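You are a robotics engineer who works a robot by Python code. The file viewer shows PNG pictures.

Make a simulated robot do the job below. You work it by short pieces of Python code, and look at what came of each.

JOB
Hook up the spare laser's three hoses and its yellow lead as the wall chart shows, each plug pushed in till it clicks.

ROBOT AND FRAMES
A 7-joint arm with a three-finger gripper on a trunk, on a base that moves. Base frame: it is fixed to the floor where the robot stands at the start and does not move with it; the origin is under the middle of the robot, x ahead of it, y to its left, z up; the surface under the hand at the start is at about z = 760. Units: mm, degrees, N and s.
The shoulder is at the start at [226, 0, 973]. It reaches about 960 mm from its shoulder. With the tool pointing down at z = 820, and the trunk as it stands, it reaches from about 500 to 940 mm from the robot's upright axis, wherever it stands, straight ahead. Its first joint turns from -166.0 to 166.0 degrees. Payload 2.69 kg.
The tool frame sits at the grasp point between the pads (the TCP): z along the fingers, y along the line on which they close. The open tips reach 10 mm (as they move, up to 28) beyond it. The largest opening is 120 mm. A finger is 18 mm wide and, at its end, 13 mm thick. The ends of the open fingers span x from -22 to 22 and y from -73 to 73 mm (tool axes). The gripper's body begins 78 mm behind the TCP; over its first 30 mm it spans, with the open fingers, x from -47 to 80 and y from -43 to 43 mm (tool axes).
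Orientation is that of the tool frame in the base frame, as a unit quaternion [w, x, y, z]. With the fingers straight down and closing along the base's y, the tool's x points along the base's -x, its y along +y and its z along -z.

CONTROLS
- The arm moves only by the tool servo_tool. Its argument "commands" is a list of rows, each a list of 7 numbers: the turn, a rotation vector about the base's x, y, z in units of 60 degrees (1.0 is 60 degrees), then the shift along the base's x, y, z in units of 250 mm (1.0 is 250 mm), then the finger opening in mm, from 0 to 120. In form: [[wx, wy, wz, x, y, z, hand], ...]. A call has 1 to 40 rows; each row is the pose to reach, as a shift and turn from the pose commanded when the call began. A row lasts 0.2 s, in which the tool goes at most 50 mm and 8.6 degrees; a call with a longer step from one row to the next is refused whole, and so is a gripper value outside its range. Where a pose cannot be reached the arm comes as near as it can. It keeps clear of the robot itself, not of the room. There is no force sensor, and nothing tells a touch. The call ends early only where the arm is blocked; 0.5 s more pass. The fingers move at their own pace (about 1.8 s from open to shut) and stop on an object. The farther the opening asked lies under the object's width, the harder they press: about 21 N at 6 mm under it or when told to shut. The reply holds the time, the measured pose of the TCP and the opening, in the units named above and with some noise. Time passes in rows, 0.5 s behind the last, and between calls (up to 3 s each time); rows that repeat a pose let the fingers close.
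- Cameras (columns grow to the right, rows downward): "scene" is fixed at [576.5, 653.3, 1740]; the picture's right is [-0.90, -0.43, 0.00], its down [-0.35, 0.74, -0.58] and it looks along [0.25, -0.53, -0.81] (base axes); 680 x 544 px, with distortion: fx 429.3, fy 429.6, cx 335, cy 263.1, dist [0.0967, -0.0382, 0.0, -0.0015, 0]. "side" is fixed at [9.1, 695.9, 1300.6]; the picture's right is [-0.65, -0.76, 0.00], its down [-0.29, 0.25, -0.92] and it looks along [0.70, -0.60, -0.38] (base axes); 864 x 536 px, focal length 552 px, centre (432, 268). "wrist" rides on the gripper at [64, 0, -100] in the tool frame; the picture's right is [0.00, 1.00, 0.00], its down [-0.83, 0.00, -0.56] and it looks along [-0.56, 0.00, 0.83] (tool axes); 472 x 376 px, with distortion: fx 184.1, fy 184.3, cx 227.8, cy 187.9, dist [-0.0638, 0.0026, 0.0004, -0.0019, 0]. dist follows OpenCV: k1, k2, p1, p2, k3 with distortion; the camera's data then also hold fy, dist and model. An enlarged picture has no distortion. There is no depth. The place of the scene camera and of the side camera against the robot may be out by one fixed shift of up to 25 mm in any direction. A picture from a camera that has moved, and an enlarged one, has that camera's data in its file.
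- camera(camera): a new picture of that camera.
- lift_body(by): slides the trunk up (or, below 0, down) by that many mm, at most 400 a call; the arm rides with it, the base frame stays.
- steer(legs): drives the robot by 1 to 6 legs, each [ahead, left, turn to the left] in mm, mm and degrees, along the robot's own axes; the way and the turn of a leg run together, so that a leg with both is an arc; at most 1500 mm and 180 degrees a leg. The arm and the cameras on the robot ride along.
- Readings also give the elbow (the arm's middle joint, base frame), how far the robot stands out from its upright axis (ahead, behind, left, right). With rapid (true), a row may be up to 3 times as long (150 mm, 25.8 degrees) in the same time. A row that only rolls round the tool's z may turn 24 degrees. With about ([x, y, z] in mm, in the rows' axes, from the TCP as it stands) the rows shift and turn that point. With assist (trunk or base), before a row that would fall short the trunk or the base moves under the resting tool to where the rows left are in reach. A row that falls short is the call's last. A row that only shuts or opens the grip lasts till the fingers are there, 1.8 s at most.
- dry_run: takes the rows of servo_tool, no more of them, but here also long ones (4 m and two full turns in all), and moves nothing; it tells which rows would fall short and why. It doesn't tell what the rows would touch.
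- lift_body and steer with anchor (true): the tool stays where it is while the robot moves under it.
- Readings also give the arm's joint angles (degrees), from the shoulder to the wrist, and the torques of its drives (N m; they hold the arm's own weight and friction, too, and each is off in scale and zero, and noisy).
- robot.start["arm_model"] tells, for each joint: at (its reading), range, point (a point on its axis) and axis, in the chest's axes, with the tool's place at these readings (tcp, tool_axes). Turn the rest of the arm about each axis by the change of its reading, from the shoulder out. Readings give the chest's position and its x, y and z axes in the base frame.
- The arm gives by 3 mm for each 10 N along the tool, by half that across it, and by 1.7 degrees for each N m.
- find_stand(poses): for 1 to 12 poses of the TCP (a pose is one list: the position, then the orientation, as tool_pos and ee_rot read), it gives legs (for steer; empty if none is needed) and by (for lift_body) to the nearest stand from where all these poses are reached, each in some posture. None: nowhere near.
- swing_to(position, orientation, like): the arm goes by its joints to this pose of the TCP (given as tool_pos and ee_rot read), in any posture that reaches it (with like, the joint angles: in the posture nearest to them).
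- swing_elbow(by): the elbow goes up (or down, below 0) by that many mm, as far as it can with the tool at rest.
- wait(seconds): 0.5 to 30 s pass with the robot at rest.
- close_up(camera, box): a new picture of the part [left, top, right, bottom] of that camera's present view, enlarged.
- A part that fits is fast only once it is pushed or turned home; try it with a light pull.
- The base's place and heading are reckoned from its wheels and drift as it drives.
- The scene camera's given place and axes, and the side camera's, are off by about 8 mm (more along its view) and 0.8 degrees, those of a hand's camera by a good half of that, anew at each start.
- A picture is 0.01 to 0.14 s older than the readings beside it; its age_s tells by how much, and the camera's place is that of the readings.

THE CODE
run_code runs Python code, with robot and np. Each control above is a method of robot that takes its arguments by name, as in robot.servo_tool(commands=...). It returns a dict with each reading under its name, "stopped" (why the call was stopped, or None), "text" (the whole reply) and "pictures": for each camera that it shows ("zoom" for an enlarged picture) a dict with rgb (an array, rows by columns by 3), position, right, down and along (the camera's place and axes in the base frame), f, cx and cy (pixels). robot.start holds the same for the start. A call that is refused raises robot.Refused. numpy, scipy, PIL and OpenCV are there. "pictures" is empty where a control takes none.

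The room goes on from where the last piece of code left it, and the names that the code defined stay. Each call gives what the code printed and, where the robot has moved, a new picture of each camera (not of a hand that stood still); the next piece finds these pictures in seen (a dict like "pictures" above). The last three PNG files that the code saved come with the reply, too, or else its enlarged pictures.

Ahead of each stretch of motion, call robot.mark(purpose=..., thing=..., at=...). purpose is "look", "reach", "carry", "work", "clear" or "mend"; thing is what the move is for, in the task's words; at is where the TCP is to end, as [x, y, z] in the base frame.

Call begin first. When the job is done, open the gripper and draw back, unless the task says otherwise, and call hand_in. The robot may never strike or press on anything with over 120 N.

Request:
begin()

```text
The code runs in /workdir/runs/start0.
time_s: 0.0
tool_pos: [477.0, -142.0, 1060.1]
ee_rot: [0.0, 0.0, 1.0, 0.0]
opening: 120.0
joint angles: [-38.2, 112.3, 46.1, 117.8, 46.4, 113.0, 82.0]
joint torques: [-0.19, 11.09, -6.9, -5.41, -0.01, 0.09, 0.03]
elbow: [495.5, 179.8, 1133.5]
trunk travel left (down, up): [-550.0, 63.0]
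robot x, y, heading: [1.4, -1.3, -0.1]
stands out: [567.0, 306.0, 306.0, 306.0]
chest position: [126.7, 0.9, 972.8]
chest axes: [[1.0, 0.0, 0.0], [0.0, 1.0, 0.0], [0.0, 0.0, 1.0]]
at 0 s; pictures: scene, wrist, side
```

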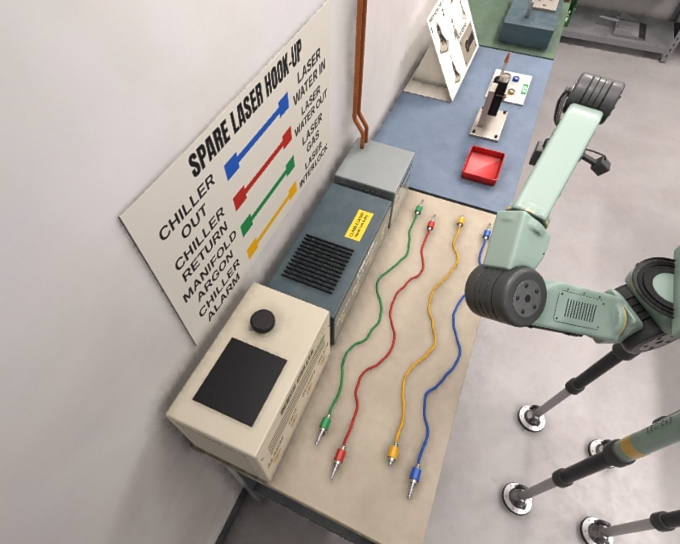

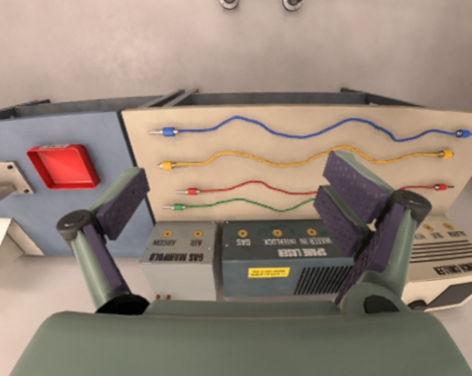

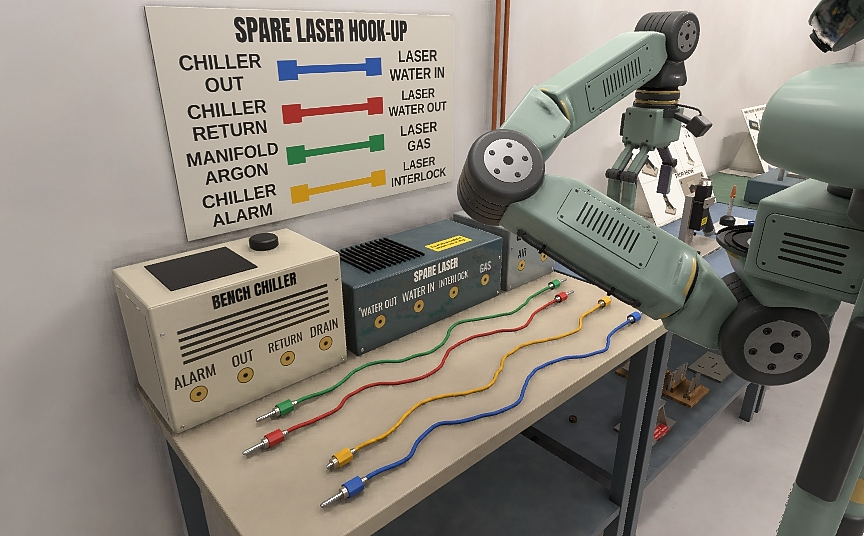

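```python
import json
from PIL import Image
print(robot.start.keys())
print(robot.start['arm_model'])
for k,v in robot.start['pictures'].items():
    print(k,{a:(b if a!='rgb' else b.shape) for a,b in v.items()})
r=robot.close_up(camera='side',box=[140,320,400,520])
print(r['pictures'].keys(), {a:(b if a!='rgb' else b.shape) for a,b in r['pictures']['zoom'].items()})
r2=robot.close_up(camera='side',box=[340,220,660,380])
r3=robot.close_up(camera='side',box=[140,0,480,250])
```

```text
dict_keys(['stopped', 'text', 'time_s', 'tool_pos', 'ee_rot', 'opening', 'joint angles', 'joint torques', 'elbow', 'trunk travel left (down, up)', 'robot x, y, heading', 'stands out', 'chest position', 'chest axes', 'pictures', 'arm_model'])
{'at': [-38.22, 112.31, 46.06, 117.8, 46.37, 112.97, 82.04], 'range': [[-164.0, 164.0], [-66.0, 124.0], [-147.0, 147.0], [2.0, 147.0], [-164.0, 164.0], [-115.0, 115.0], [-172.0, 172.0]], 'point': [[100.0, 0.0, 100.0], [100.0, 0.0, 0.0], [178.5, 61.8, 41.0], [370.1, 180.3, 159.3], [381.9, 81.2, 226.7], [350.6, -141.9, 322.4], [350.6, -142.0, 252.4]], 'axis': [[0.0, 0.0, -1.0], [0.6187, -0.7856, 0.0], [0.7268, 0.5724, 0.3796], [0.6441, -0.3761, -0.6661], [-0.1281, -0.9115, 0.3908], [0.9903, -0.1391, 0.0001], [0.0, -0.0006, -1.0]], 'slides': [False, False, False, False, False, False, False], 'tcp': [350.6, -142.1, 87.0], 'tool_axes': [[-1.0, 0.0006, 0.0], [0.0006, 1.0, -0.0006], [0.0, -0.0006, -1.0]]}
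scene {'position': array([ 576.5,  653.3, 1740. ]), 'right': array([-0.9046, -0.4263,  0.    ]), 'down': array([-0.3469,  0.7359, -0.5815]), 'along': array([ 0.2479, -0.526 , -0.8135]), 'f': 429.3, 'cx': 335.0, 'cy': 263.1, 'fy': 429.6, 'dist': array([ 0.0967, -0.0382,  0.    , -0.0015,  0.    ]), 'model': 'radial', 'age_s': 0.109, 'rgb': (544, 680, 3)}
wrist {'position': array([ 412.6, -141.5, 1160. ]), 'right': array([-0.0041,  1.    ,  0.0014]), 'down': array([0.8318, 0.0027, 0.5551]), 'along': array([ 0.5551,  0.0034, -0.8317]), 'f': 184.1, 'cx': 227.8, 'cy': 187.9, 'fy': 184.3, 'dist': array([-0.0638,  0.0026,  0.0004, -0.0019,  0.    ]), 'model': 'radial', 'age_s': 0.026, 'rgb': (376, 472, 3)}
side {'position': array([   9.1,  695.9, 1300.6]), 'right': array([-0.6476, -0.762 ,  0.    ]), 'down': array([-0.2913,  0.2476, -0.924 ]), 'along': array([ 0.7041, -0.5984, -0.3823]), 'f': 552.0, 'cx': 432.0, 'cy': 268.0, 'age_s': 0.092, 'rgb': (536, 864, 3)}
dict_keys(['zoom']) {'position': array([   9.1,  695.9, 1300.6]), 'right': array([-0.6476, -0.762 ,  0.    ]), 'down': array([-0.2913,  0.2476, -0.924 ]), 'along': array([ 0.7041, -0.5984, -0.3823]), 'f': 1479.3, 'cx': 866.2, 'cy': -139.4, 'age_s': 0.092, 'rgb': (536, 864, 3)}
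at 0 s; pictures: 002_zoom.png, 003_zoom.png, 004_zoom.png
```

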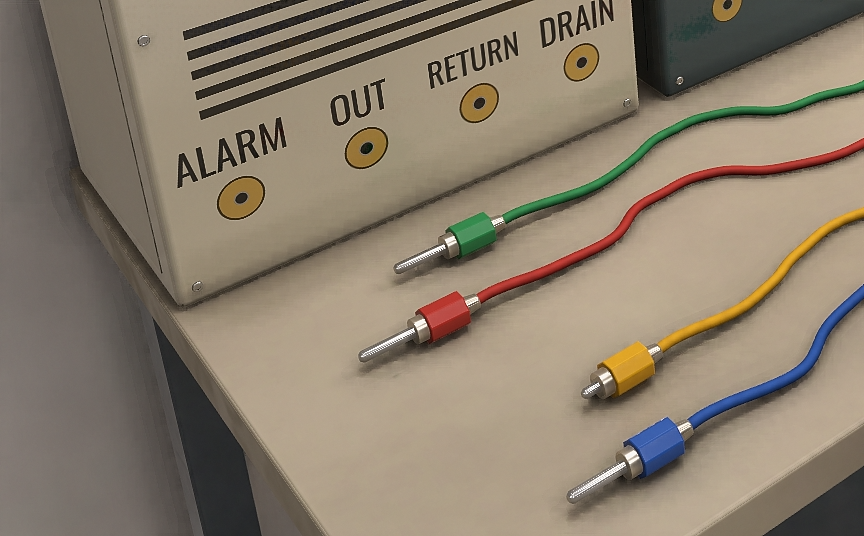

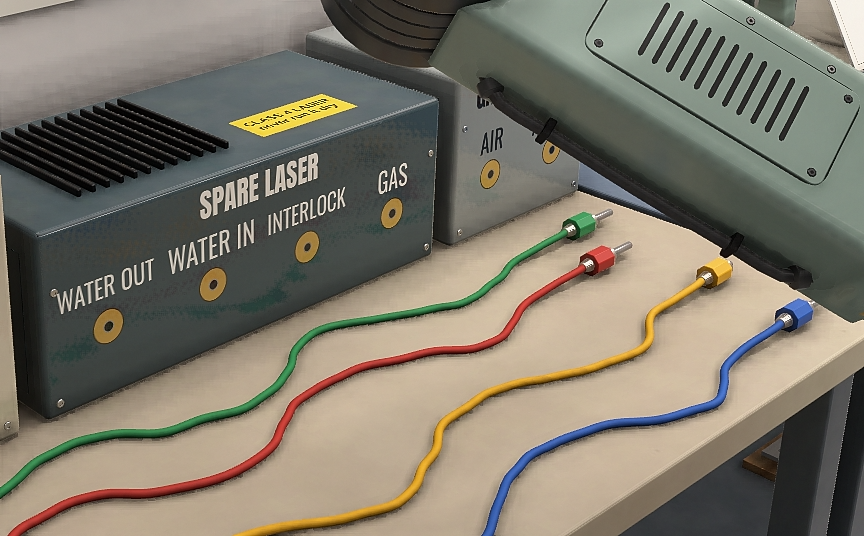

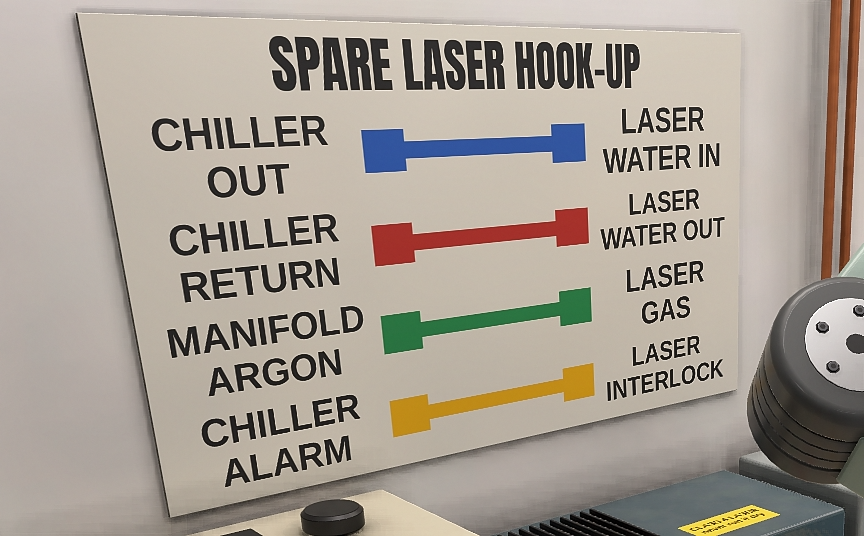

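```python
import cv2, os
from scipy.spatial.transform import Rotation as Rot
def ray(c,u,v):
    fy=c.get('fy',c['f'])
    if c.get('dist') is not None and np.any(c.get('dist')):
        K=np.array([[c['f'],0,c['cx']],[0,fy,c['cy']],[0,0,1]])
        p=cv2.undistortPointsIter(np.array([[[u,v]]],float),K,np.array(c['dist']),None,None,(3,100,1e-9))[0,0]
    else: p=[(u-c['cx'])/c['f'],(v-c['cy'])/fy]
    d=np.array(c['along'])+p[0]*np.array(c['right'])+p[1]*np.array(c['down'])
    return np.array(c['position'],float),d/np.linalg.norm(d)
def proj(c,P):
    P=np.atleast_2d(np.array(P,float))-c['position']
    Q=np.stack([P@c['right'],P@c['down'],P@c['along']],1)
    K=np.array([[c['f'],0,c['cx']],[0,c.get('fy',c['f']),c['cy']],[0,0,1]])
    d=c.get('dist'); d=np.zeros(5) if d is None else np.array(d)
    return cv2.projectPoints(Q,np.zeros(3),np.zeros(3),K,d)[0][:,0]
def onplane(c,u,v,ax,val):
    o,d=ray(c,u,v); return o+d*(val-o[ax])/d[ax]
def tri(rays):
    A=np.zeros((3,3));b=np.zeros(3)
    for o,d in rays:
        M=np.eye(3)-np.outer(d,d);A+=M;b+=M@o
    p=np.linalg.solve(A,b)
    return p,[float(np.linalg.norm(np.cross(p-o,d))) for o,d in rays]
def zoom(cam,box):
    return robot.close_up(camera=cam,box=box)['pictures']['zoom']
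np.set_printoptions(precision=1,suppress=True)
Z={}
Z['sc_near']=zoom('scene',[295,400,435,512])
Z['sc_far']=zoom('scene',[390,170,510,266])
Z['w_all']=zoom('wrist',[125,110,325,270])
print(os.listdir('.'))
```

```text
['now.json', '.link', '.new', '.mark', '.shown', 'printed.txt', 'pics']
at 0 s; pictures: 005_zoom.png, 006_zoom.png, 007_zoom.png
```

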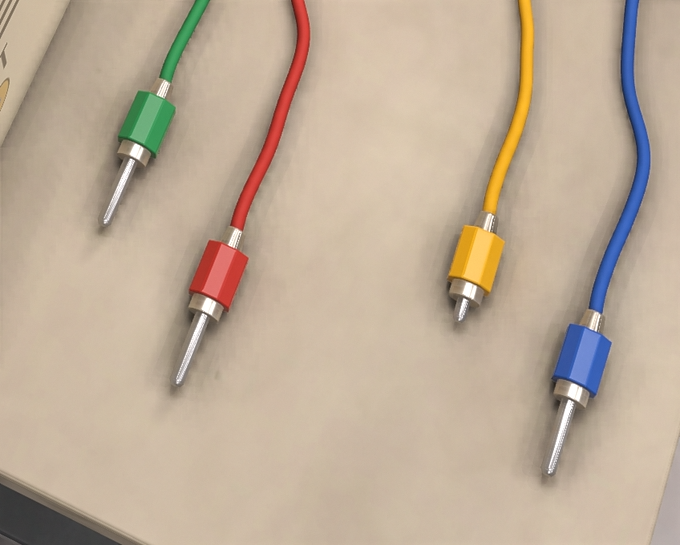

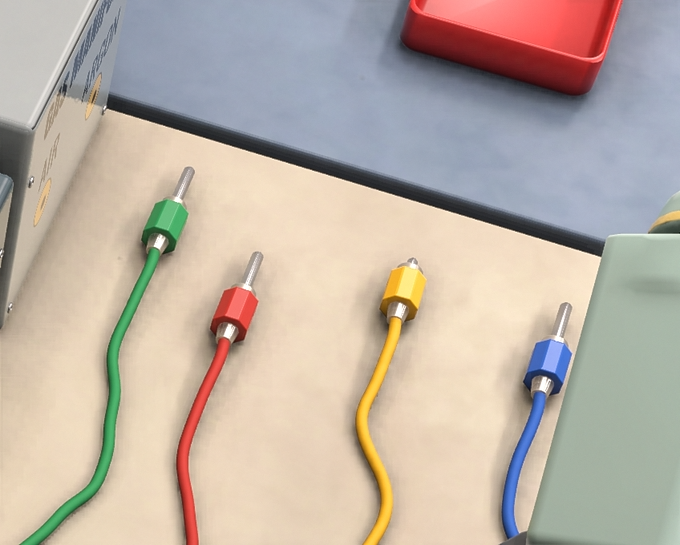

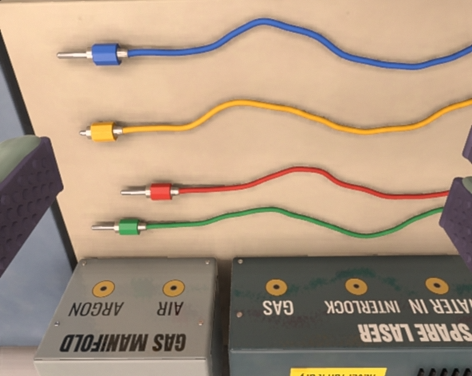

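```python
Z['s_ch1']=zoom('side',[175,335,319,424])
Z['s_plugs']=zoom('side',[230,390,400,520])
Z['s_far']=zoom('side',[500,245,644,334])
```

```text
at 0 s; pictures: 008_zoom.png, 009_zoom.png, 010_zoom.png
```

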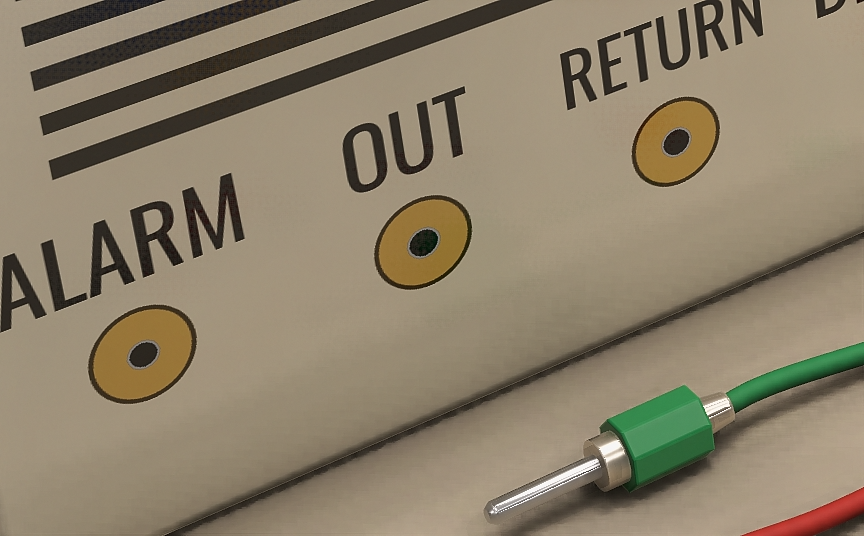

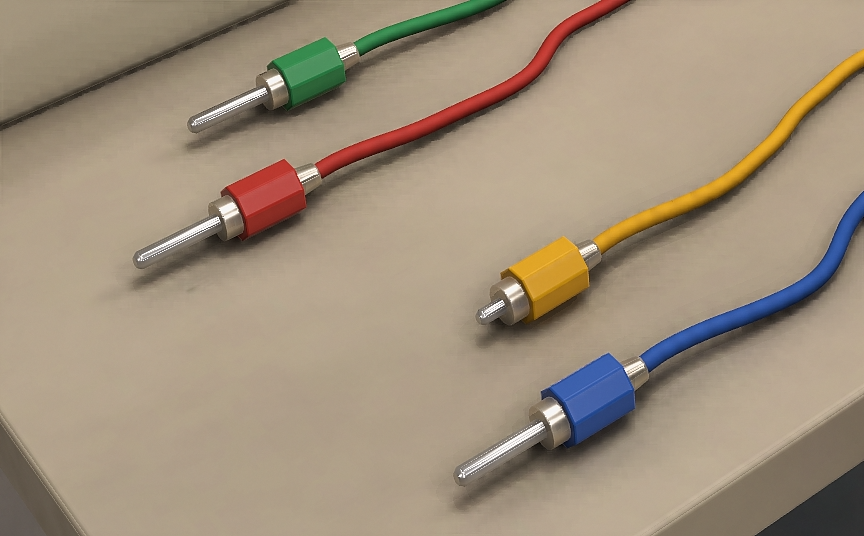

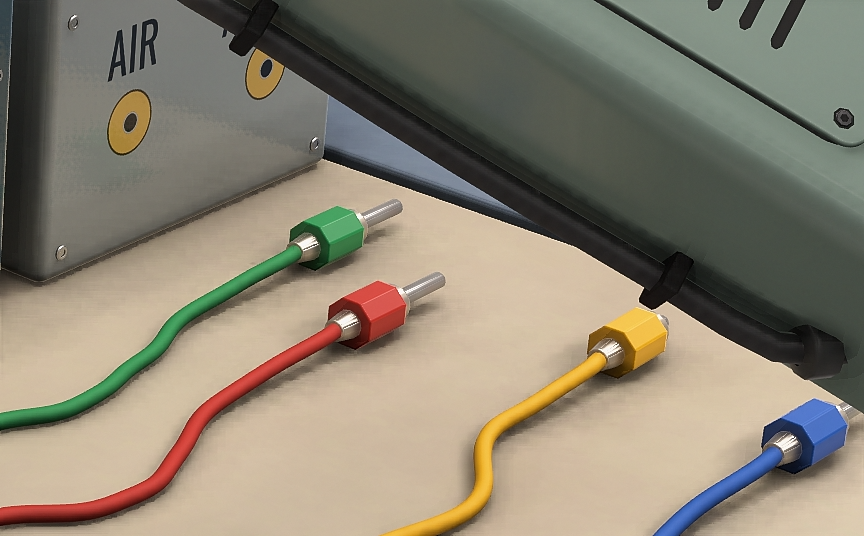

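```python
Z['w_r']=zoom('wrist',[372,115,472,255])
Z['w_l']=zoom('wrist',[140,118,240,198])
Z['s_las']=zoom('side',[355,245,499,334])
```

```text
at 0 s; pictures: 011_zoom.png, 012_zoom.png, 013_zoom.png
```

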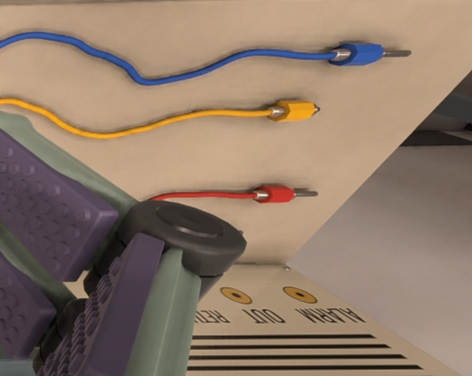

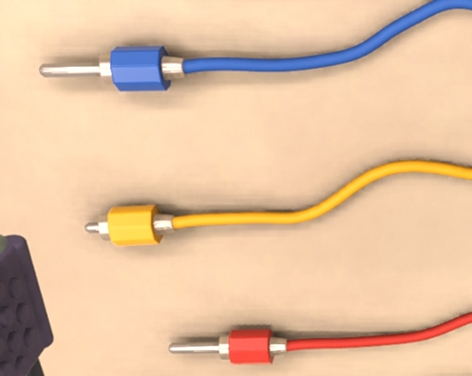

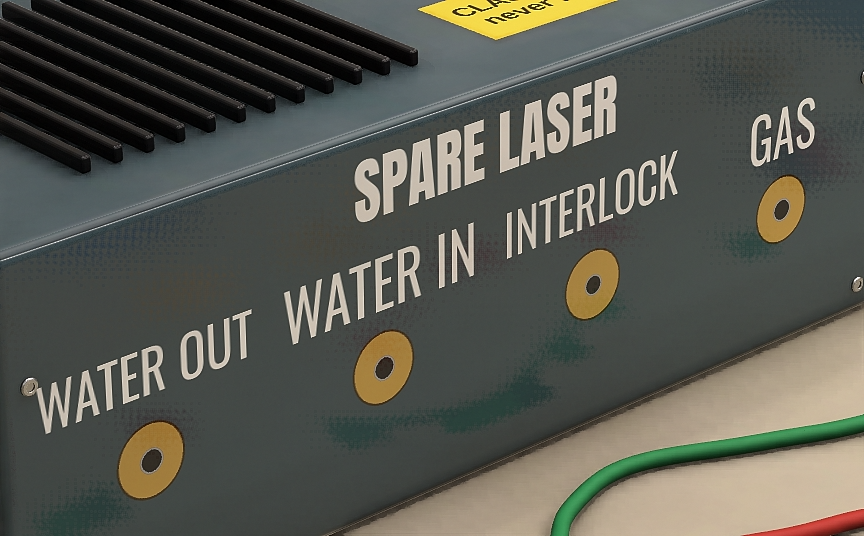

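```python
Z['w_p1']=zoom('wrist',[148,190,248,270])
Z['w_p2']=zoom('wrist',[228,190,328,270])
Z['s_ch2']=zoom('side',[255,305,399,394])
```

```text
at 0 s; pictures: 014_zoom.png, 015_zoom.png, 016_zoom.png
```

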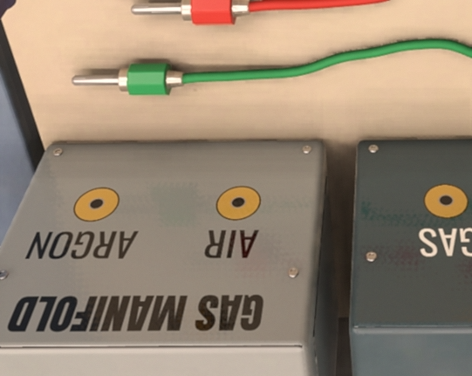

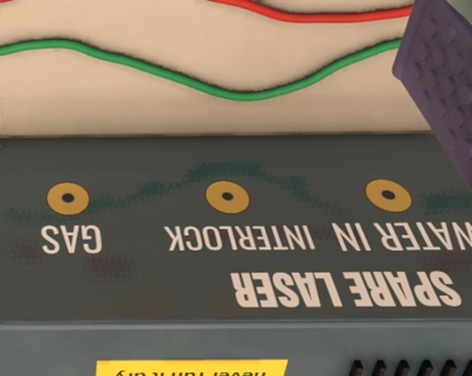

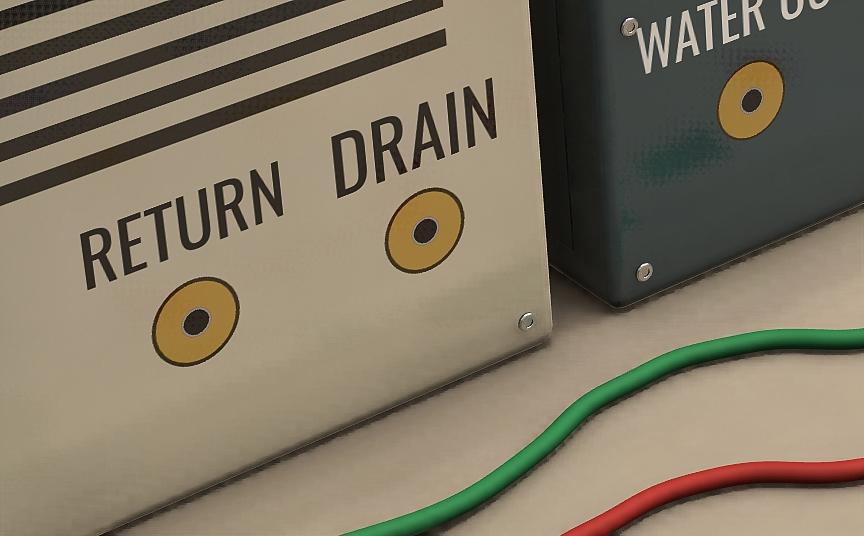

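```python
obs=[ # name, zoom, u,v
('ALARM','s_ch1',143.5,354),('OUT','s_ch1',423.5,242),('RETURN','s_ch1',676,141.5),('DRAIN','s_ch2',425,230.5),
('WOUT','s_las',151.5,460),('WIN','s_las',384,367.5),('INTER','s_las',593,284.5),('GAS','s_las',781,209),
('AIR','s_far',130,122),('ARGON','s_far',266,68),
('ARGON','w_p1',96.5,203.5),('AIR','w_p1',238.5,202.5),('GAS','w_p2',68,198),('INTER','w_p2',227.5,196.5),('WIN','w_p2',388.5,194.5),
('OUT','w_r',236,295.5),('ALARM','w_r',300,294.5),
('ARGON','sc_far',93,96),('AIR','sc_far',43,202),
# plug tips (centre of the round end) and hose joints
('gLt','s_plugs',196,124),('rLt','s_plugs',142,259),('yLt','s_plugs',485,316),('bLt','s_plugs',463,476),
('gLj','s_plugs',357,48),('rLj','s_plugs',318,172),('yLj','s_plugs',598,247),('bLj','s_plugs',646,364),
('gLt','sc_near',106,219),('rLt','sc_near',179,380),('yLt','sc_near',460,316),('bLt','sc_near',550,469),
('gLj','sc_near',165,79),('rLj','sc_near',237,229),('yLj','sc_near',490,213),('bLj','sc_near',596,311),
('bLt','w_r',408,53),('yLt','w_r',317,108),('rLt','w_r',315,193),('bLj','w_r',333,56),('yLj','w_r',270,113),('rLj','w_r',255,195.5),
('gRt','s_far',396,206),('rRt','s_far',439,279),('gRj','s_far',297,252),('rRj','s_far',333,331),('yRj','s_far',598,360),('bRj','s_far',775,454),
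('gRt','sc_far',189,172),('rRt','sc_far',257,257),('yRt','sc_far',412,262),('bRt','sc_far',566,308),
('gRj','sc_far',154,250),('rRj','sc_far',224,339),('yRj','sc_far',395,318),('bRj','sc_far',540,392),
('bRt','w_l',45,69.5),('yRt','w_l',91,228),('rRt','w_l',174,348.5),('bRj','w_l',184,66),('yRj','w_l',173,222),('rRj','w_l',287,344),
('gRt','w_p1',77,80),('gRj','w_p1',183,78),
]
from scipy.optimize import least_squares
def camname(z): return {'s':'side','sc':'scene','w':'wrist'}[z.split('_')[0]]
names=sorted({o[0] for o in obs})
R0={}
for n in names:
    rs=[ray(Z[z],u,v) for m,z,u,v in obs if m==n]
    if len(rs)>1:
        p,e=tri(rs);R0[n]=p;print(n,p,np.round(e,1))
```

```text
AIR [ 779.9 -217.8  818.7] [ 9.8  6.2 10.1]
ALARM [767.1 514.7 816.7] [7.9 7.9]
ARGON [ 781.5 -300.   819.3] [10.6  5.4 10.2]
GAS [ 773.6 -101.1  823.7] [5.6 5.6]
INTER [773.8  -9.2 821.7] [5.9 5.9]
OUT [768.9 441.3 817. ] [7.7 7.7]
WIN [773.4  84.  820.1] [6.1 6.1]
bLj [503.7 403.1 770.1] [11.9  7.2 11.2]
bLt [501.4 469.4 769.9] [11.   6.1 10.7]
bRj [ 518.  -245.8  770.5] [13.   8.8  9.9]
bRt [ 525.4 -307.   765. ] [7.3 7.3]
gLj [709.1 392.5 765. ] [7.1 7.1]
gLt [706.8 458.5 764.2] [6.4 6.4]
gRj [ 724.4 -252.4  773.2] [11.4  9.9  6.9]
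gRt [ 725.2 -314.   774.3] [11.9 10.5  6.9]
rLj [656.5 438.1 770.2] [10.2  7.7 10.5]
rLt [653.9 503.5 769.8] [ 9.5  7.1 10. ]
rRj [ 672.9 -209.7  772. ] [10.6  9.2  7.3]
rRt [ 673.9 -271.6  773.6] [12.3 10.6  8.2]
yLj [558.8 384.8 770.5] [11.4  7.7 11. ]
yLt [555.4 429.8 769.1] [10.4  6.9  9.8]
yRj [ 597.2 -261.7  771.7] [12.   9.2  8.6]
yRt [ 605.7 -300.7  768.9] [6.7 6.7]
at 0 s; pictures: none, as the robot has not moved
```

```python
def adj(c,dp,dr):
    c=dict(c);R=Rot.from_rotvec(np.radians(dr)).as_matrix()
    c['position']=np.array(c['position'])+dp
    for k in('right','down','along'):c[k]=R@np.array(c[k])
    return c
allnames=names
def unpack(x):
    sh=x[:3]
    C={'side':(x[3:6]+sh,x[6:9]),'scene':(x[9:12]+sh,x[12:15]),'wrist':(x[15:18],x[18:21])}
    P={n:x[23+3*i:26+3*i] for i,n in enumerate(allnames)}
    return C,P,x[21],x[22]
ports=['ALARM','OUT','RETURN','DRAIN','WOUT','WIN','INTER','GAS','AIR','ARGON']
def res(x):
    C,P,zp,zs=unpack(x);r=[]
    for n,z,u,v in obs:
        c=adj(Z[z],*C[camname(z)])
        r+=list((proj(c,P[n])[0]-[u,v])/(1.0 if n in ports else 2.0))
    r+=list(x[:3]/14)+list(x[3:6]/5)+list(x[6:9]/.5)+list(x[9:12]/5)+list(x[12:15]/.5)+list(x[15:18]/2.5)+list(x[18:21]/.3)
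    for n in allnames:
        if n in ports: r.append((P[n][2]-zs)/0.5)
        else: r.append((P[n][2]-zp)/1.0)
    r.append((zp-770)/5)
    return np.array(r)
x0=np.zeros(23+3*len(allnames));x0[21]=770;x0[22]=820
for i,n in enumerate(allnames):
    if n in R0:x0[23+3*i:26+3*i]=R0[n]
    else:
        o=[o for o in obs if o[0]==n][0];x0[23+3*i:26+3*i]=onplane(Z[o[1]],o[2],o[3],2,820)
s=least_squares(res,x0);C,P,zp,zs=unpack(s.x)
print(s.cost,zp,zs);print(s.x[:21].round(2).tolist())
for n in allnames:print(n,P[n])
rr=res(s.x)[:2*len(obs)].reshape(-1,2)
print([(o[0],o[1],r.round(1).tolist()) for o,r in zip(obs,rr) if np.abs(r).max()>1.2])
for k in ['gL','rL','yL','bL','gR','rR','yR','bR']:
    d=P[k+'t']-P[k+'j'];print(k,np.linalg.norm(d),np.degrees(np.arctan2(d[1],d[0])))
```

```text
9.582943709100228 768.5020322847831 813.9103255040493
[15.94, 0.46, 1.95, 3.77, 0.72, -2.08, 0.24, 0.02, 0.09, -1.73, -0.66, 2.32, -0.37, 0.18, 0.02, -0.51, -0.01, 0.31, -0.55, -0.13, 0.1]
AIR [ 796.5 -223.6  814.1]
ALARM [774.7 520.  814. ]
ARGON [ 799.2 -308.5  813.9]
DRAIN [781.3 301.6 813.9]
GAS [ 793.6 -100.9  813.9]
INTER [790.8  -6.  813.8]
OUT [777.1 447.2 813.9]
RETURN [779.3 374.4 813.9]
WIN [788.   89.1 813.8]
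WOUT [785.  184.2 813.9]
bLj [512.5 401.3 768.7]
bLt [510.3 467.9 768.5]
bRj [ 529.7 -250.6  768.6]
bRt [ 531.7 -314.6  768.4]
gLj [722.3 392.5 768.5]
gLt [719.4 458.6 768.3]
gRj [ 740.  -259.1  768.3]
gRt [ 741.6 -322.9  768.5]
rLj [665.6 437.4 768.6]
rLt [662.9 502.9 768.5]
rRj [ 687.1 -214.8  768.2]
rRt [ 688.9 -279.1  768.6]
yLj [567.8 383.4 768.9]
yLt [564.6 428.6 768.3]
yRj [ 610.5 -267.7  768.2]
yRt [ 613.5 -310.4  768.6]
[]
gL 66.16156033320719 92.47427449214044
rL 65.5866251734141 92.35550884602188
yL 45.35374079325037 94.01948285633762
bL 66.59588338495453 91.94927818162115
gR 63.755456341530206 -88.47651349719062
rR 64.29303974901947 -88.44308564054039
yR 42.83144252144553 -85.98246016549373
bR 64.00710024815751 -88.24610899054078
at 0 s; pictures: none, as the robot has not moved
```

```python
Z['s_grip']=zoom('side',[560,80,760,215])
Z['w_full']=zoom('wrist',[0,0,472,376])
Z['w_rf']=zoom('wrist',[280,130,460,310])
S0={k:adj(v,*C[k]) for k,v in robot.start['pictures'].items()}
def onface(c,u,v,off=0):
    o,d=ray(c,u,v);n=np.array([np.cos(np.radians(1.69)),np.sin(np.radians(1.69)),0])
    return o+d*((P['WIN']-o)@n+off)/(d@n)
for nm,uv in dict(ch_tl=(158,302),ch_tr=(339,253),ch_br=(346,358),las_tl=(354,287),las_tr=(502,236),man_tl=(509,232),ch_bl=(175,432)).items():
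    print(nm,onface(S0['side'],*uv))
for nm,uv in dict(tbl1=(330,534),tbl2=(665,322),t3=(250,520)).items(): print(nm,onplane(S0['side'],*uv,2,759))
```

```text
ch_tl [774.4 547.9 974.5]
ch_tr [782.9 262.1 970.5]
ch_br [782.8 263.4 768.1]
las_tl [783.6 236.9 900.6]
las_tr [ 795.  -149.7  902.9]
man_tl [ 795.7 -172.5  906.8]
ch_bl [774.  562.5 767. ]
tbl1 [475.1 479.1 759. ]
tbl2 [ 487.1 -317.8  759. ]
t3 [556.3 542.7 759. ]
at 0 s; pictures: 017_zoom.png, 018_zoom.png, 019_zoom.png
```

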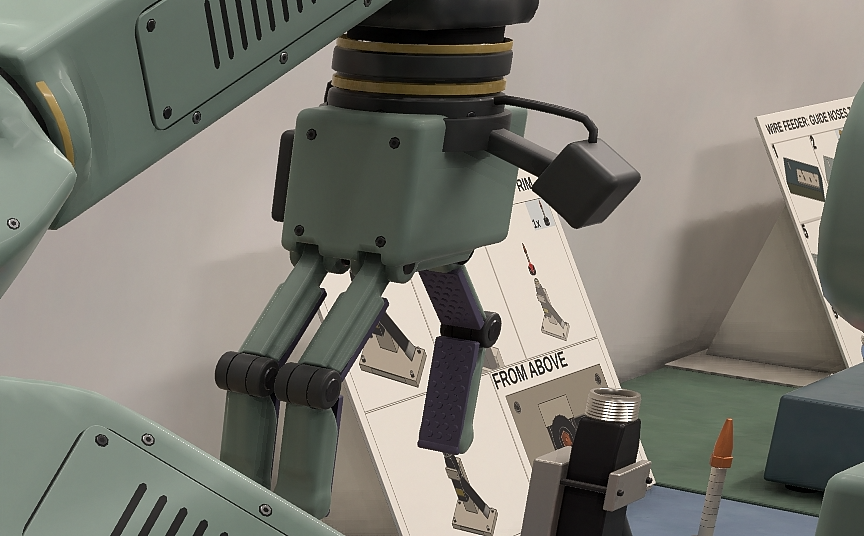

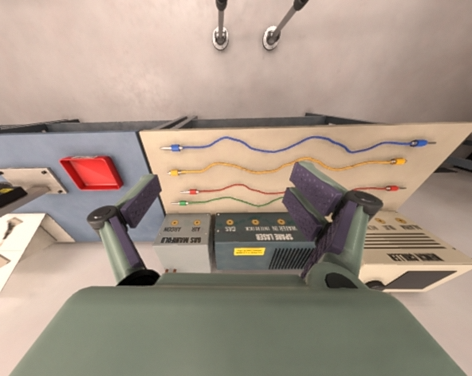

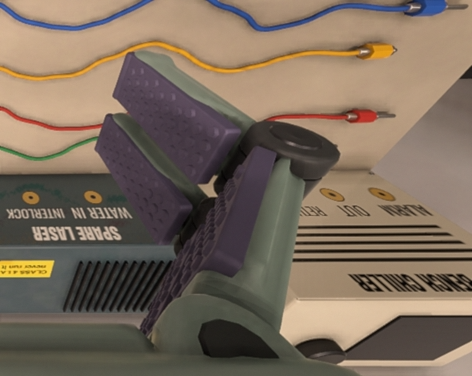

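```python
def Rq(q): return Rot.from_quat([q[1],q[2],q[3],q[0]]).as_matrix()
def qR(R):
    q=Rot.from_matrix(R).as_quat();return [q[3],q[0],q[1],q[2]]
T0=np.array(robot.start['tool_pos']);Rt0=Rq(robot.start['ee_rot'])
def totool(c,T,R):
    c=dict(c);c['position']=R.T@(np.array(c['position'])-T)
    for k in('right','down','along'):c[k]=R.T@np.array(c[k])
    return c
ct=totool(Z['w_rf'],T0,Rt0);print({k:ct[k] for k in('position','right','down','along')})
for uv in [(130,53),(113,95),(240,130),(205,180),(108,113),(95,147),(190,205),(172,245)]:print(uv,onplane(ct,*uv,1,60))
ct=totool(robot.start['pictures']['wrist'],T0,Rt0)
for uv in [(143,168),(149,190),(97,215),(113,238)]:print(uv,onplane(ct,*uv,1,-60))
# plug sizes
Z['b1']=zoom('side',[310,465,390,515]);Z['b2']=zoom('scene',[392,455,442,505]);Z['y1']=zoom('side',[305,435,385,485])
```

```text
{'position': array([ 64.4,   0.5, -99.9]), 'right': array([ 0.,  1., -0.]), 'down': array([-0.8,  0. , -0.6]), 'along': array([-0.6,  0. ,  0.8])}
(130, 53) [25.1 60.  -3.7]
(113, 95) [ 9.1 60.  -2.3]
(240, 130) [ 26.9  60.  -47.8]
(205, 180) [ 12.6  60.  -47.1]
(108, 113) [ 2.1 60.  -3. ]
(95, 147) [-14.1  60.   -2.2]
(190, 205) [  4.5  60.  -47.3]
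(172, 245) [ -8.8  60.  -48.9]
(143, 168) [  3.5 -60.   16.8]
(149, 190) [-15.5 -60.   16.7]
(97, 215) [  7.6 -60.  -37.8]
(113, 238) [-10.7 -60.  -35.5]
at 0 s; pictures: 020_zoom.png, 021_zoom.png, 022_zoom.png
```

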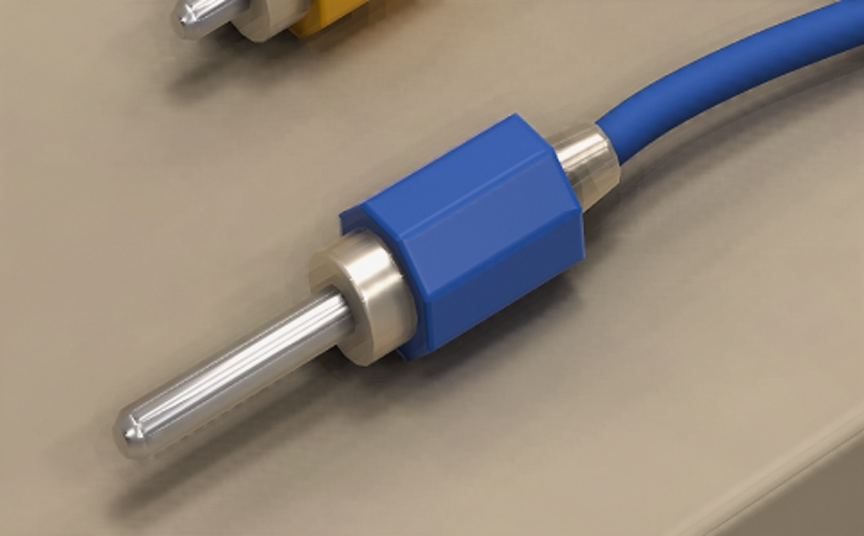

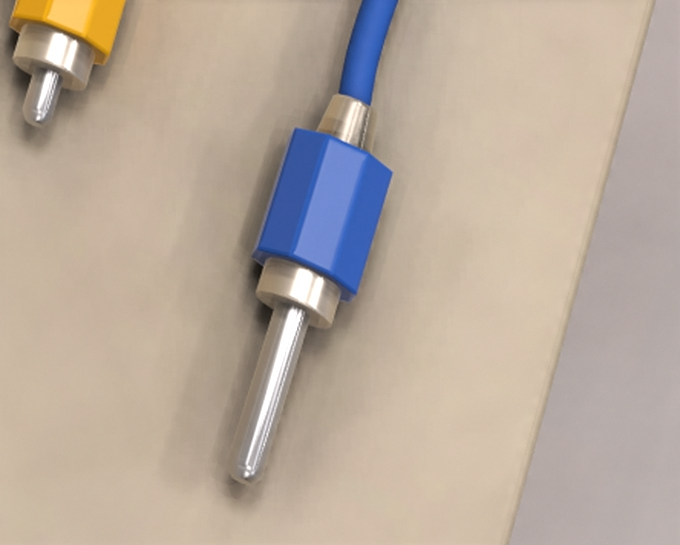

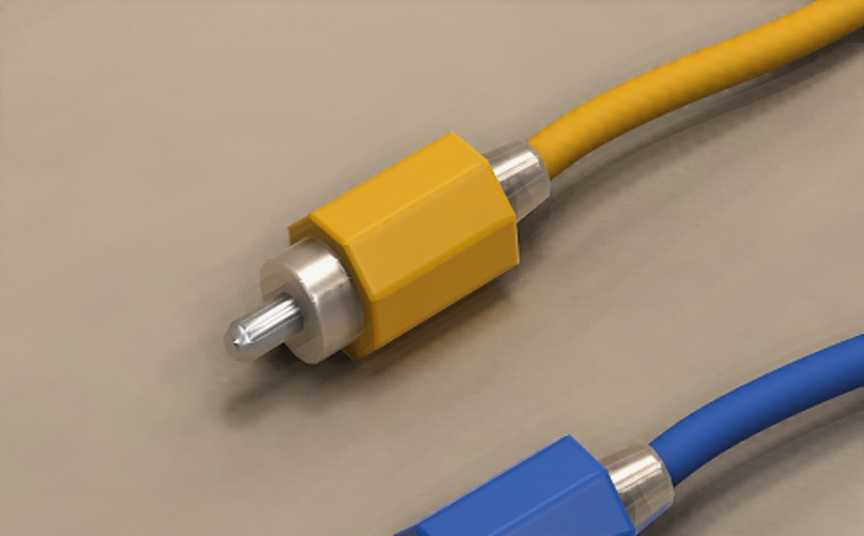

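```python
Z['w_lf']=zoom('wrist',[80,155,180,245])
Z['w_rf2']=zoom('wrist',[295,140,395,230])
Z['s_grip2']=zoom('side',[595,140,715,214])
def A(z): return adj(Z[z],*C[camname(z)])
# plug model from blue L
ax=(P['bLt']-P['bLj']);ax/=np.linalg.norm(ax);lat=np.cross([0,0,1],ax)
for nm,a,b in [('topfar_rear',(518,114),(295,129)),('topnear_rear',(555,151),(329,136)),('side_up_rear',(581,210),(367,151)),('topnear_front',(400,240),(291,253)),('side_up_front',(429,295),(331,270)),('topfar_front',(362,205),(257,248))]:
    p,e=tri([ray(A('b1'.replace('b1','s_b1')) if False else adj(Z['b1'],*C['side']),*a),ray(adj(Z['b2'],*C['scene']),*b)])
    d=p-P['bLj'];print(nm,round(d@ax,1),round(d@lat,1),round(p[2],1),np.round(e,1))
```

```text
topfar_rear 9.3 -8.5 772.4 [1.7 1.7]
topnear_rear 7.8 -2.4 770.2 [1.3 1.3]
side_up_rear 7.9 4.7 766.8 [0. 0.]
topnear_front 29.6 -3.0 770.2 [1. 1.]
side_up_front 29.8 4.4 767.8 [0.1 0.1]
topfar_front 31.3 -9.0 772.2 [1.4 1.4]
at 0 s; pictures: 023_zoom.png, 024_zoom.png, 025_zoom.png
```

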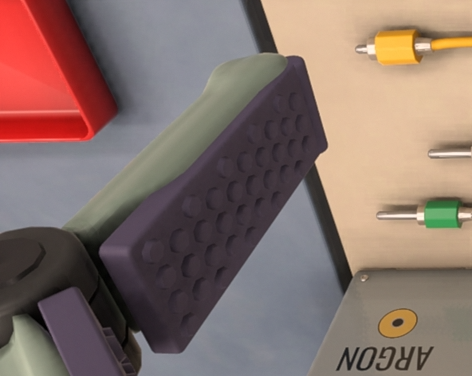

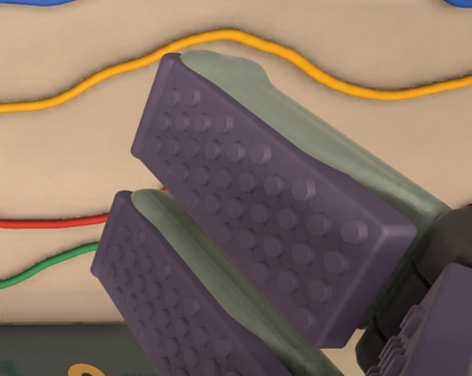

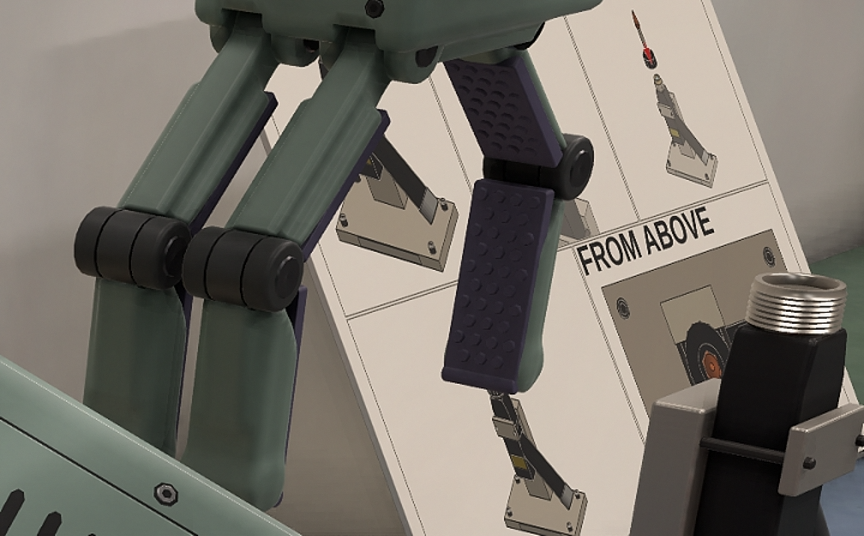

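```python
fobs=[('w_lf',301,57,(9,-60,0)),('w_lf',327,148,(-9,-60,0)),('w_lf',108,248,(9,-60,1)),('w_lf',185,352,(-9,-60,1)),
('w_rf2',164,54,(22,60,0)),('w_rf2',131,153,(4,60,0)),('w_rf2',392,228,(22,60,1)),('w_rf2',335,347,(4,60,1)),('w_rf2',116,193,(-4,60,0)),('w_rf2',91,272,(-22,60,0))]
def resf(x):
    r=[]
    for z,u,v,p in fobs:
        c=adj(totool(Z[z],T0,Rt0),x[:3],x[3:6])
        q=[p[0],p[1],x[6] if p[2]==0 else x[7]]
        r+=list((proj(c,q)[0]-[u,v])/2)
    return np.r_[r,x[:3]/4,x[3:6]/.4,(x[6]-10)/.7]
s=least_squares(resf,np.r_[np.zeros(6),10,-45]);print(s.x.round(2).tolist(),s.cost,(resf(s.x)[:20]*2).round(1))
cb=adj(Z['b1'],*C['side'])
t8=np.tan(np.pi/8)
vv=[((518,114),(0,-t8,1)),((555,151),(0,t8,1)),((581,210),(0,1,t8)),((584,259),(0,1,-t8)),((341,214),(1,-1,t8)),((362,205),(1,-t8,1)),((400,240),(1,t8,1)),((429,295),(1,1,t8)),((428,350),(1,1,-t8)),((408,360),(1,t8,-1))]
def resp(x):
    a=np.array([np.cos(x[2]),np.sin(x[2]),0]);l=np.cross([0,0,1],a)
    return np.concatenate([proj(cb,np.array([x[0],x[1],768.5])+a*p[0]*x[4]+l*p[1]*x[3]/2+np.array([0,0,p[2]*x[3]/2]))[0]-uv for uv,p in vv])
s2=least_squares(resp,[512,410,1.6,20,22]);print(s2.x.round(2).tolist(),np.degrees(s2.x[2]),resp(s2.x).round(1))
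a=np.array([np.cos(s2.x[2]),np.sin(s2.x[2]),0]);o=np.array([s2.x[0],s2.x[1],768.5])
for sv in [-10,-8,0,22,27,28,29,30,55,58,60]: print(sv,proj(cb,o+a*sv)[0])
print('mm/px',np.linalg.norm(o-cb['position'])/cb['f'])
```

```text
[-2.99, -4.54, 1.58, 0.57, 1.58, -0.19, 9.95, -38.2] 105.346487046487 [ -0.9  -4.6  -2.5  -2.6  12.4  -0.8  -9.4   9.9   2.1  -4.1   1.7  -1.3
   5.7  -6.4 -14.6   7.3   3.6  -1.    1.9   1.5]
[511.83, 412.01, 1.58, 18.29, 21.86] 90.66279286867483 [-0.1  0.8 -1.6 -1.3  0.1 -0.6  0.3 -0.9  1.1 -0.9  1.6 -1.4 -1.4 -0.1
 -2.5  5.9  2.3  0.1  0.2 -1.6]
-10 [608.1 150.8]
-8 [594.5 158.8]
0 [539.6 190.9]
22 [384.9 281.7]
27 [348.9 302.8]
28 [341.7 307.1]
29 [334.4 311.3]
30 [327.2 315.6]
55 [141.5 424.5]
58 [118.7 437.9]
60 [103.4 446.9]
mm/px 0.13063839024993384
at 0 s; pictures: none, as the robot has not moved
```

```python
def resf(x):
    r=[]
    for z,u,v,p in fobs:
        if p[2]: continue
        c=adj(totool(Z[z],T0,Rt0),x[:3],x[3:6])
        r+=list((proj(c,[p[0],p[1],x[6]])[0]-[u,v])/2)
    return np.r_[r,x[:3]/4,x[3:6]/.4,(x[6]-10)/.7]
s=least_squares(resf,np.r_[np.zeros(6),10]);print(s.x.round(2).tolist(),s.cost,(resf(s.x)[:12]*2).round(1))
HE0=s.x[:6].copy()
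AM=robot.start['arm_model'];q0=np.array(AM['at']);rng=np.array(AM['range']);chest=np.array([126.4,0,973.])
pts=np.array(AM['point']);axs=np.array(AM['axis']);axs/=np.linalg.norm(axs,axis=1)[:,None]
def fk(q,full=False):
    R=np.eye(3);t=np.zeros(3);J=[]
    for i in range(7):
        J.append(R@pts[i]+t+chest)
        Ri=Rot.from_rotvec(axs[i]*np.radians(q[i]-q0[i])).as_matrix()
        t=t+R@(pts[i]-Ri@pts[i]);R=R@Ri
    p=R@np.array(AM['tcp'])+t+chest;Rt=R@np.array(AM['tool_axes']).T
    return (p,Rt,J) if full else (p,Rt)
def ik(p,R,qi,w=0.01,qpref=None):
    qp=qi if qpref is None else qpref
    def f(q):
        a,b=fk(q);return np.r_[(a-p),np.degrees(Rot.from_matrix(b@R.T).as_rotvec())*3,(q-qp)*w]
    s=least_squares(f,np.clip(qi,rng[:,0]+.1,rng[:,1]-.1),bounds=(rng[:,0],rng[:,1]))
    return s.x,np.linalg.norm(s.fun[:6])
TH=15.
def Rtool(yaw,th=TH):
    # yaw: direction in which the pin points
    return Rot.from_euler('z',yaw,degrees=True).as_matrix()@Rot.from_euler('y',-th,degrees=True).as_matrix()@np.diag([-1.,1,-1])
print(Rtool(0))
poses={}
for k in ['gL','rL','yL','bL','gR','rR','yR','bR']:
    d=P[k+'t']-P[k+'j'];yaw=np.degrees(np.arctan2(d[1],d[0]));R=Rtool(yaw)
    poses[k]=(P[k+'j']+d/np.linalg.norm(d)*16-R[:,2]*26,R)
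for k in ['GAS','ARGON','WOUT','WIN','INTER','RETURN','OUT','ALARM']:
    R=Rtool(1.7);poses[k]=(P[k]-[22,0,0]-R[:,2]*26,R)
for nm,qs in [('flipL',np.array([-38,100,46,90,-134,-90,0.])),('same',q0)]:
    print(nm)
    for k,(p,R) in poses.items():
        q,e=ik(p,R,qs);print(k,q.round(0),round(e,1),fk(q,True)[2][3].round(0))
```

```text
[0.58, -5.09, 2.8, 0.27, 0.08, -0.1, 9.91] 1.7891936205532253 [ 0.3  0.4 -0.3  0.3  0.4 -0.5 -0.6  0.3  0.9 -0.4 -1.1 -0.2]
[[-1.   0.   0.3]
 [ 0.   1.   0. ]
 [-0.3  0.  -1. ]]
flipL
gL [-73.  97.  92.  77. -83. -92. -96.] 0.0 [ 363.  332. 1017.]
rL [-83.  97.  91.  82. -82. -91. -92.] 0.0 [ 308.  350. 1015.]
yL [ -98.   96.   87.  108.  -82.  -95. -103.] 0.0 [ 211.  360. 1010.]
bL [-107.   93.   85.  113.  -80.  -95.  -97.] 0.0 [154. 353. 997.]
gR [-23.  91.  84.  91. -96. -82.  21.] 0.0 [571. 111. 983.]
rR [-33.  91.  84. 106. -97. -82.  16.] 0.0 [546. 168. 982.]
yR [-29.  92.  84. 116. -94. -79.  -2.] 0.0 [559. 141. 991.]
bR [-32.  93.  83. 131. -94. -79. -11.] 0.0 [550. 161. 994.]
GAS [-41. 100.  84. 104. -88. -87. -66.] 0.0 [ 516.  205. 1042.]
ARGON [-10. 101.  88.  84. -86. -89. -76.] 0.0 [ 580.   26. 1043.]
WOUT [-72.  96.  82. 101. -90. -84. -31.] 0.0 [ 369.  329. 1018.]
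WIN [-64.  98.  82. 106. -89. -85. -45.] 0.0 [ 413.  305. 1026.]
INTER [-54.  99.  83. 107. -88. -86. -56.] 0.0 [ 465.  264. 1035.]
RETURN [-78.  95.  82.  79. -93. -84.  -3.] 0.0 [ 334.  343. 1010.]
OUT [-76.  95.  82.  64. -94. -84.  10.] 0.0 [ 347.  339. 1009.]
ALARM [-69.  96.  83.  42. -95. -85.  26.] 0.0 [ 386.  322. 1012.]
same
gL [-73.  98.  92.  78.  97.  91.  84.] 0.0 [ 363.  332. 1019.]
rL [-83.  98.  92.  82.  97.  90.  88.] 0.0 [ 308.  349. 1019.]
yL [-98.  97.  88. 108.  97.  93.  77.] 0.0 [ 211.  359. 1018.]
bL [-107.   96.   87.  113.   98.   93.   83.] 0.0 [ 153.  352. 1013.]
gR [-26. 105.  96. 106.  90.  64. 172.] 60.4 [ 555.  120. 1065.]
rR [-34. 102.  91. 116.  90.  70. 172.] 50.8 [ 538.  168. 1048.]
yR [-28.  90.  83. 118.  90.  82. 172.] 12.7 [561. 137. 978.]
bR [-31.  87.  80. 131.  89.  85. 169.] 0.0 [552. 157. 959.]
GAS [-41.  98.  83. 104.  94.  89. 114.] 0.0 [ 518.  206. 1030.]
ARGON [-10. 100.  88.  84.  95.  90. 104.] 0.0 [ 581.   27. 1038.]
WOUT [-72.  93.  79. 101.  92.  87. 149.] 0.0 [ 372.  330. 1001.]
WIN [-64.  95.  80. 106.  93.  88. 135.] 0.0 [ 416.  306. 1010.]
INTER [-53.  97.  81. 107.  93.  88. 124.] 0.0 [ 468.  265. 1021.]
RETURN [-79.  95.  82.  82.  90.  83. 172.] 11.5 [ 329.  345. 1007.]
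OUT [-80.  98.  87.  76.  90.  77. 172.] 36.6 [ 320.  345. 1025.]
ALARM [-81. 101.  93.  71.  90.  70. 172.] 61.4 [ 318.  344. 1040.]
at 0 s; pictures: none, as the robot has not moved
```

```python
np.set_printoptions(precision=2,suppress=True)
for i in range(4):
    r=robot.camera(camera='wrist');c=r['pictures']['wrist']
    print([k for k in r.keys()] if i==0 else '',r.get('tool_pos'),r.get('ee_rot'),c['position'],c['right'].tolist(),c['along'].tolist())
pg,Rg=poses['gL']
for hov in [np.array([-40,-30,150.]),np.array([-120,-100,220.])]:
    qt,e=ik(pg+hov,Rg,np.array([-60,105,70,90,-110,-100,-96.]));print(qt,e)
    a=fk(q0)[0];b=pg+hov
    for t in np.linspace(0,1,11):
        p,R,J=fk(q0+(qt-q0)*t,True);u=(b-a)/np.linalg.norm(b-a);d=p-a-u*np.clip((p-a)@u,0,np.linalg.norm(b-a))
        print(round(t,1),p.round(0),round(np.linalg.norm(d)),R[:,2].round(2),J[3].round(0))
print(onplane(S0['side'],180,240,0,1000), [tri([ray(S0['side'],*a),ray(S0['scene'],*b)]) for a,b in [((145,6),(118,216)),((188,241),(195,346))]])
```

```text
['stopped', 'text', 'taken', 'pictures'] None None [ 412.6 -141.5 1160. ] [-0.0041, 1.0, 0.0014] [0.5551, 0.0034, -0.8317]
 None None [ 412.6 -141.5 1160. ] [-0.0041, 1.0, 0.0014] [0.5551, 0.0034, -0.8317]
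 None None [ 412.6 -141.5 1160. ] [-0.0041, 1.0, 0.0014] [0.5551, 0.0034, -0.8317]
 None None [ 412.6 -141.5 1160. ] [-0.0041, 1.0, 0.0014] [0.5551, 0.0034, -0.8317]
[ -78.06  109.64   82.23   82.41  -93.61 -102.02  -96.93] 0.00039024646691752067
0.0 [ 477. -142. 1060.] 0 [ 0. -0. -1.] [ 496.  180. 1132.]
0.1 [ 449. -207. 1083.] 74 [-0.3  -0.36 -0.89] [ 485.  198. 1129.]
0.2 [ 461. -262. 1150.] 151 [-0.42 -0.7  -0.57] [ 473.  216. 1126.]
0.3 [ 529. -285. 1237.] 233 [-0.29 -0.94 -0.17] [ 459.  233. 1123.]
0.4 [ 646. -255. 1307.] 320 [ 0.06 -0.98  0.18] [ 444.  249. 1120.]
0.5 [ 779. -165. 1331.] 405 [ 0.51 -0.79  0.33] [ 428.  264. 1116.]
0.6 [ 886.  -28. 1295.] 440 [ 0.87 -0.43  0.24] [ 411.  278. 1113.]
0.7 [ 930.  124. 1208.] 396 [ 1.   -0.02 -0.06] [ 392.  291. 1109.]
0.8 [ 899.  255. 1098.] 285 [ 0.84  0.28 -0.46] [ 372.  303. 1106.]
0.9 [ 806.  339. 1000.] 140 [ 0.46  0.38 -0.8 ] [ 352.  314. 1102.]
1.0 [682. 372. 944.] 0 [-0.01  0.26 -0.97] [ 330.  323. 1098.]
[ -88.01  113.7    68.8    98.72 -102.77 -110.41 -106.9 ] 0.0010011420528263308
0.0 [ 477. -142. 1060.] 0 [ 0. -0. -1.] [ 496.  180. 1132.]
0.1 [ 438. -205. 1084.] 78 [-0.29 -0.36 -0.89] [ 480.  202. 1132.]
0.2 [ 434. -259. 1154.] 157 [-0.43 -0.7  -0.57] [ 463.  223. 1132.]
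0.3 [ 486. -284. 1246.] 234 [-0.31 -0.94 -0.16] [ 443.  242. 1132.]
0.4 [ 588. -260. 1324.] 310 [ 0.03 -0.98  0.19] [ 422.  260. 1131.]
0.5 [ 710. -181. 1356.] 379 [ 0.47 -0.81  0.35] [ 399.  275. 1131.]
0.6 [ 810.  -59. 1328.] 412 [ 0.85 -0.47  0.25] [ 376.  289. 1131.]
0.7 [ 852.   78. 1248.] 373 [ 0.99 -0.08 -0.06] [ 351.  301. 1131.]
0.8 [ 821.  195. 1145.] 272 [ 0.86  0.22 -0.47] [ 325.  311. 1130.]
0.9 [ 728.  270. 1057.] 137 [ 0.48  0.33 -0.81] [ 298.  318. 1130.]
1.0 [ 602.  302. 1014.] 0 [-0.01  0.26 -0.97] [ 271.  323. 1129.]
[1000.    448.08  977.98] [(array([ 979.09,  440.67, 1344.34]), [0.07064467915999013, 0.07064467915989699]), (array([979.25, 441.75, 980.07]), [0.7642605119886311, 0.7642605119884799])]
at 0 s; pictures: none, as the robot has not moved
```

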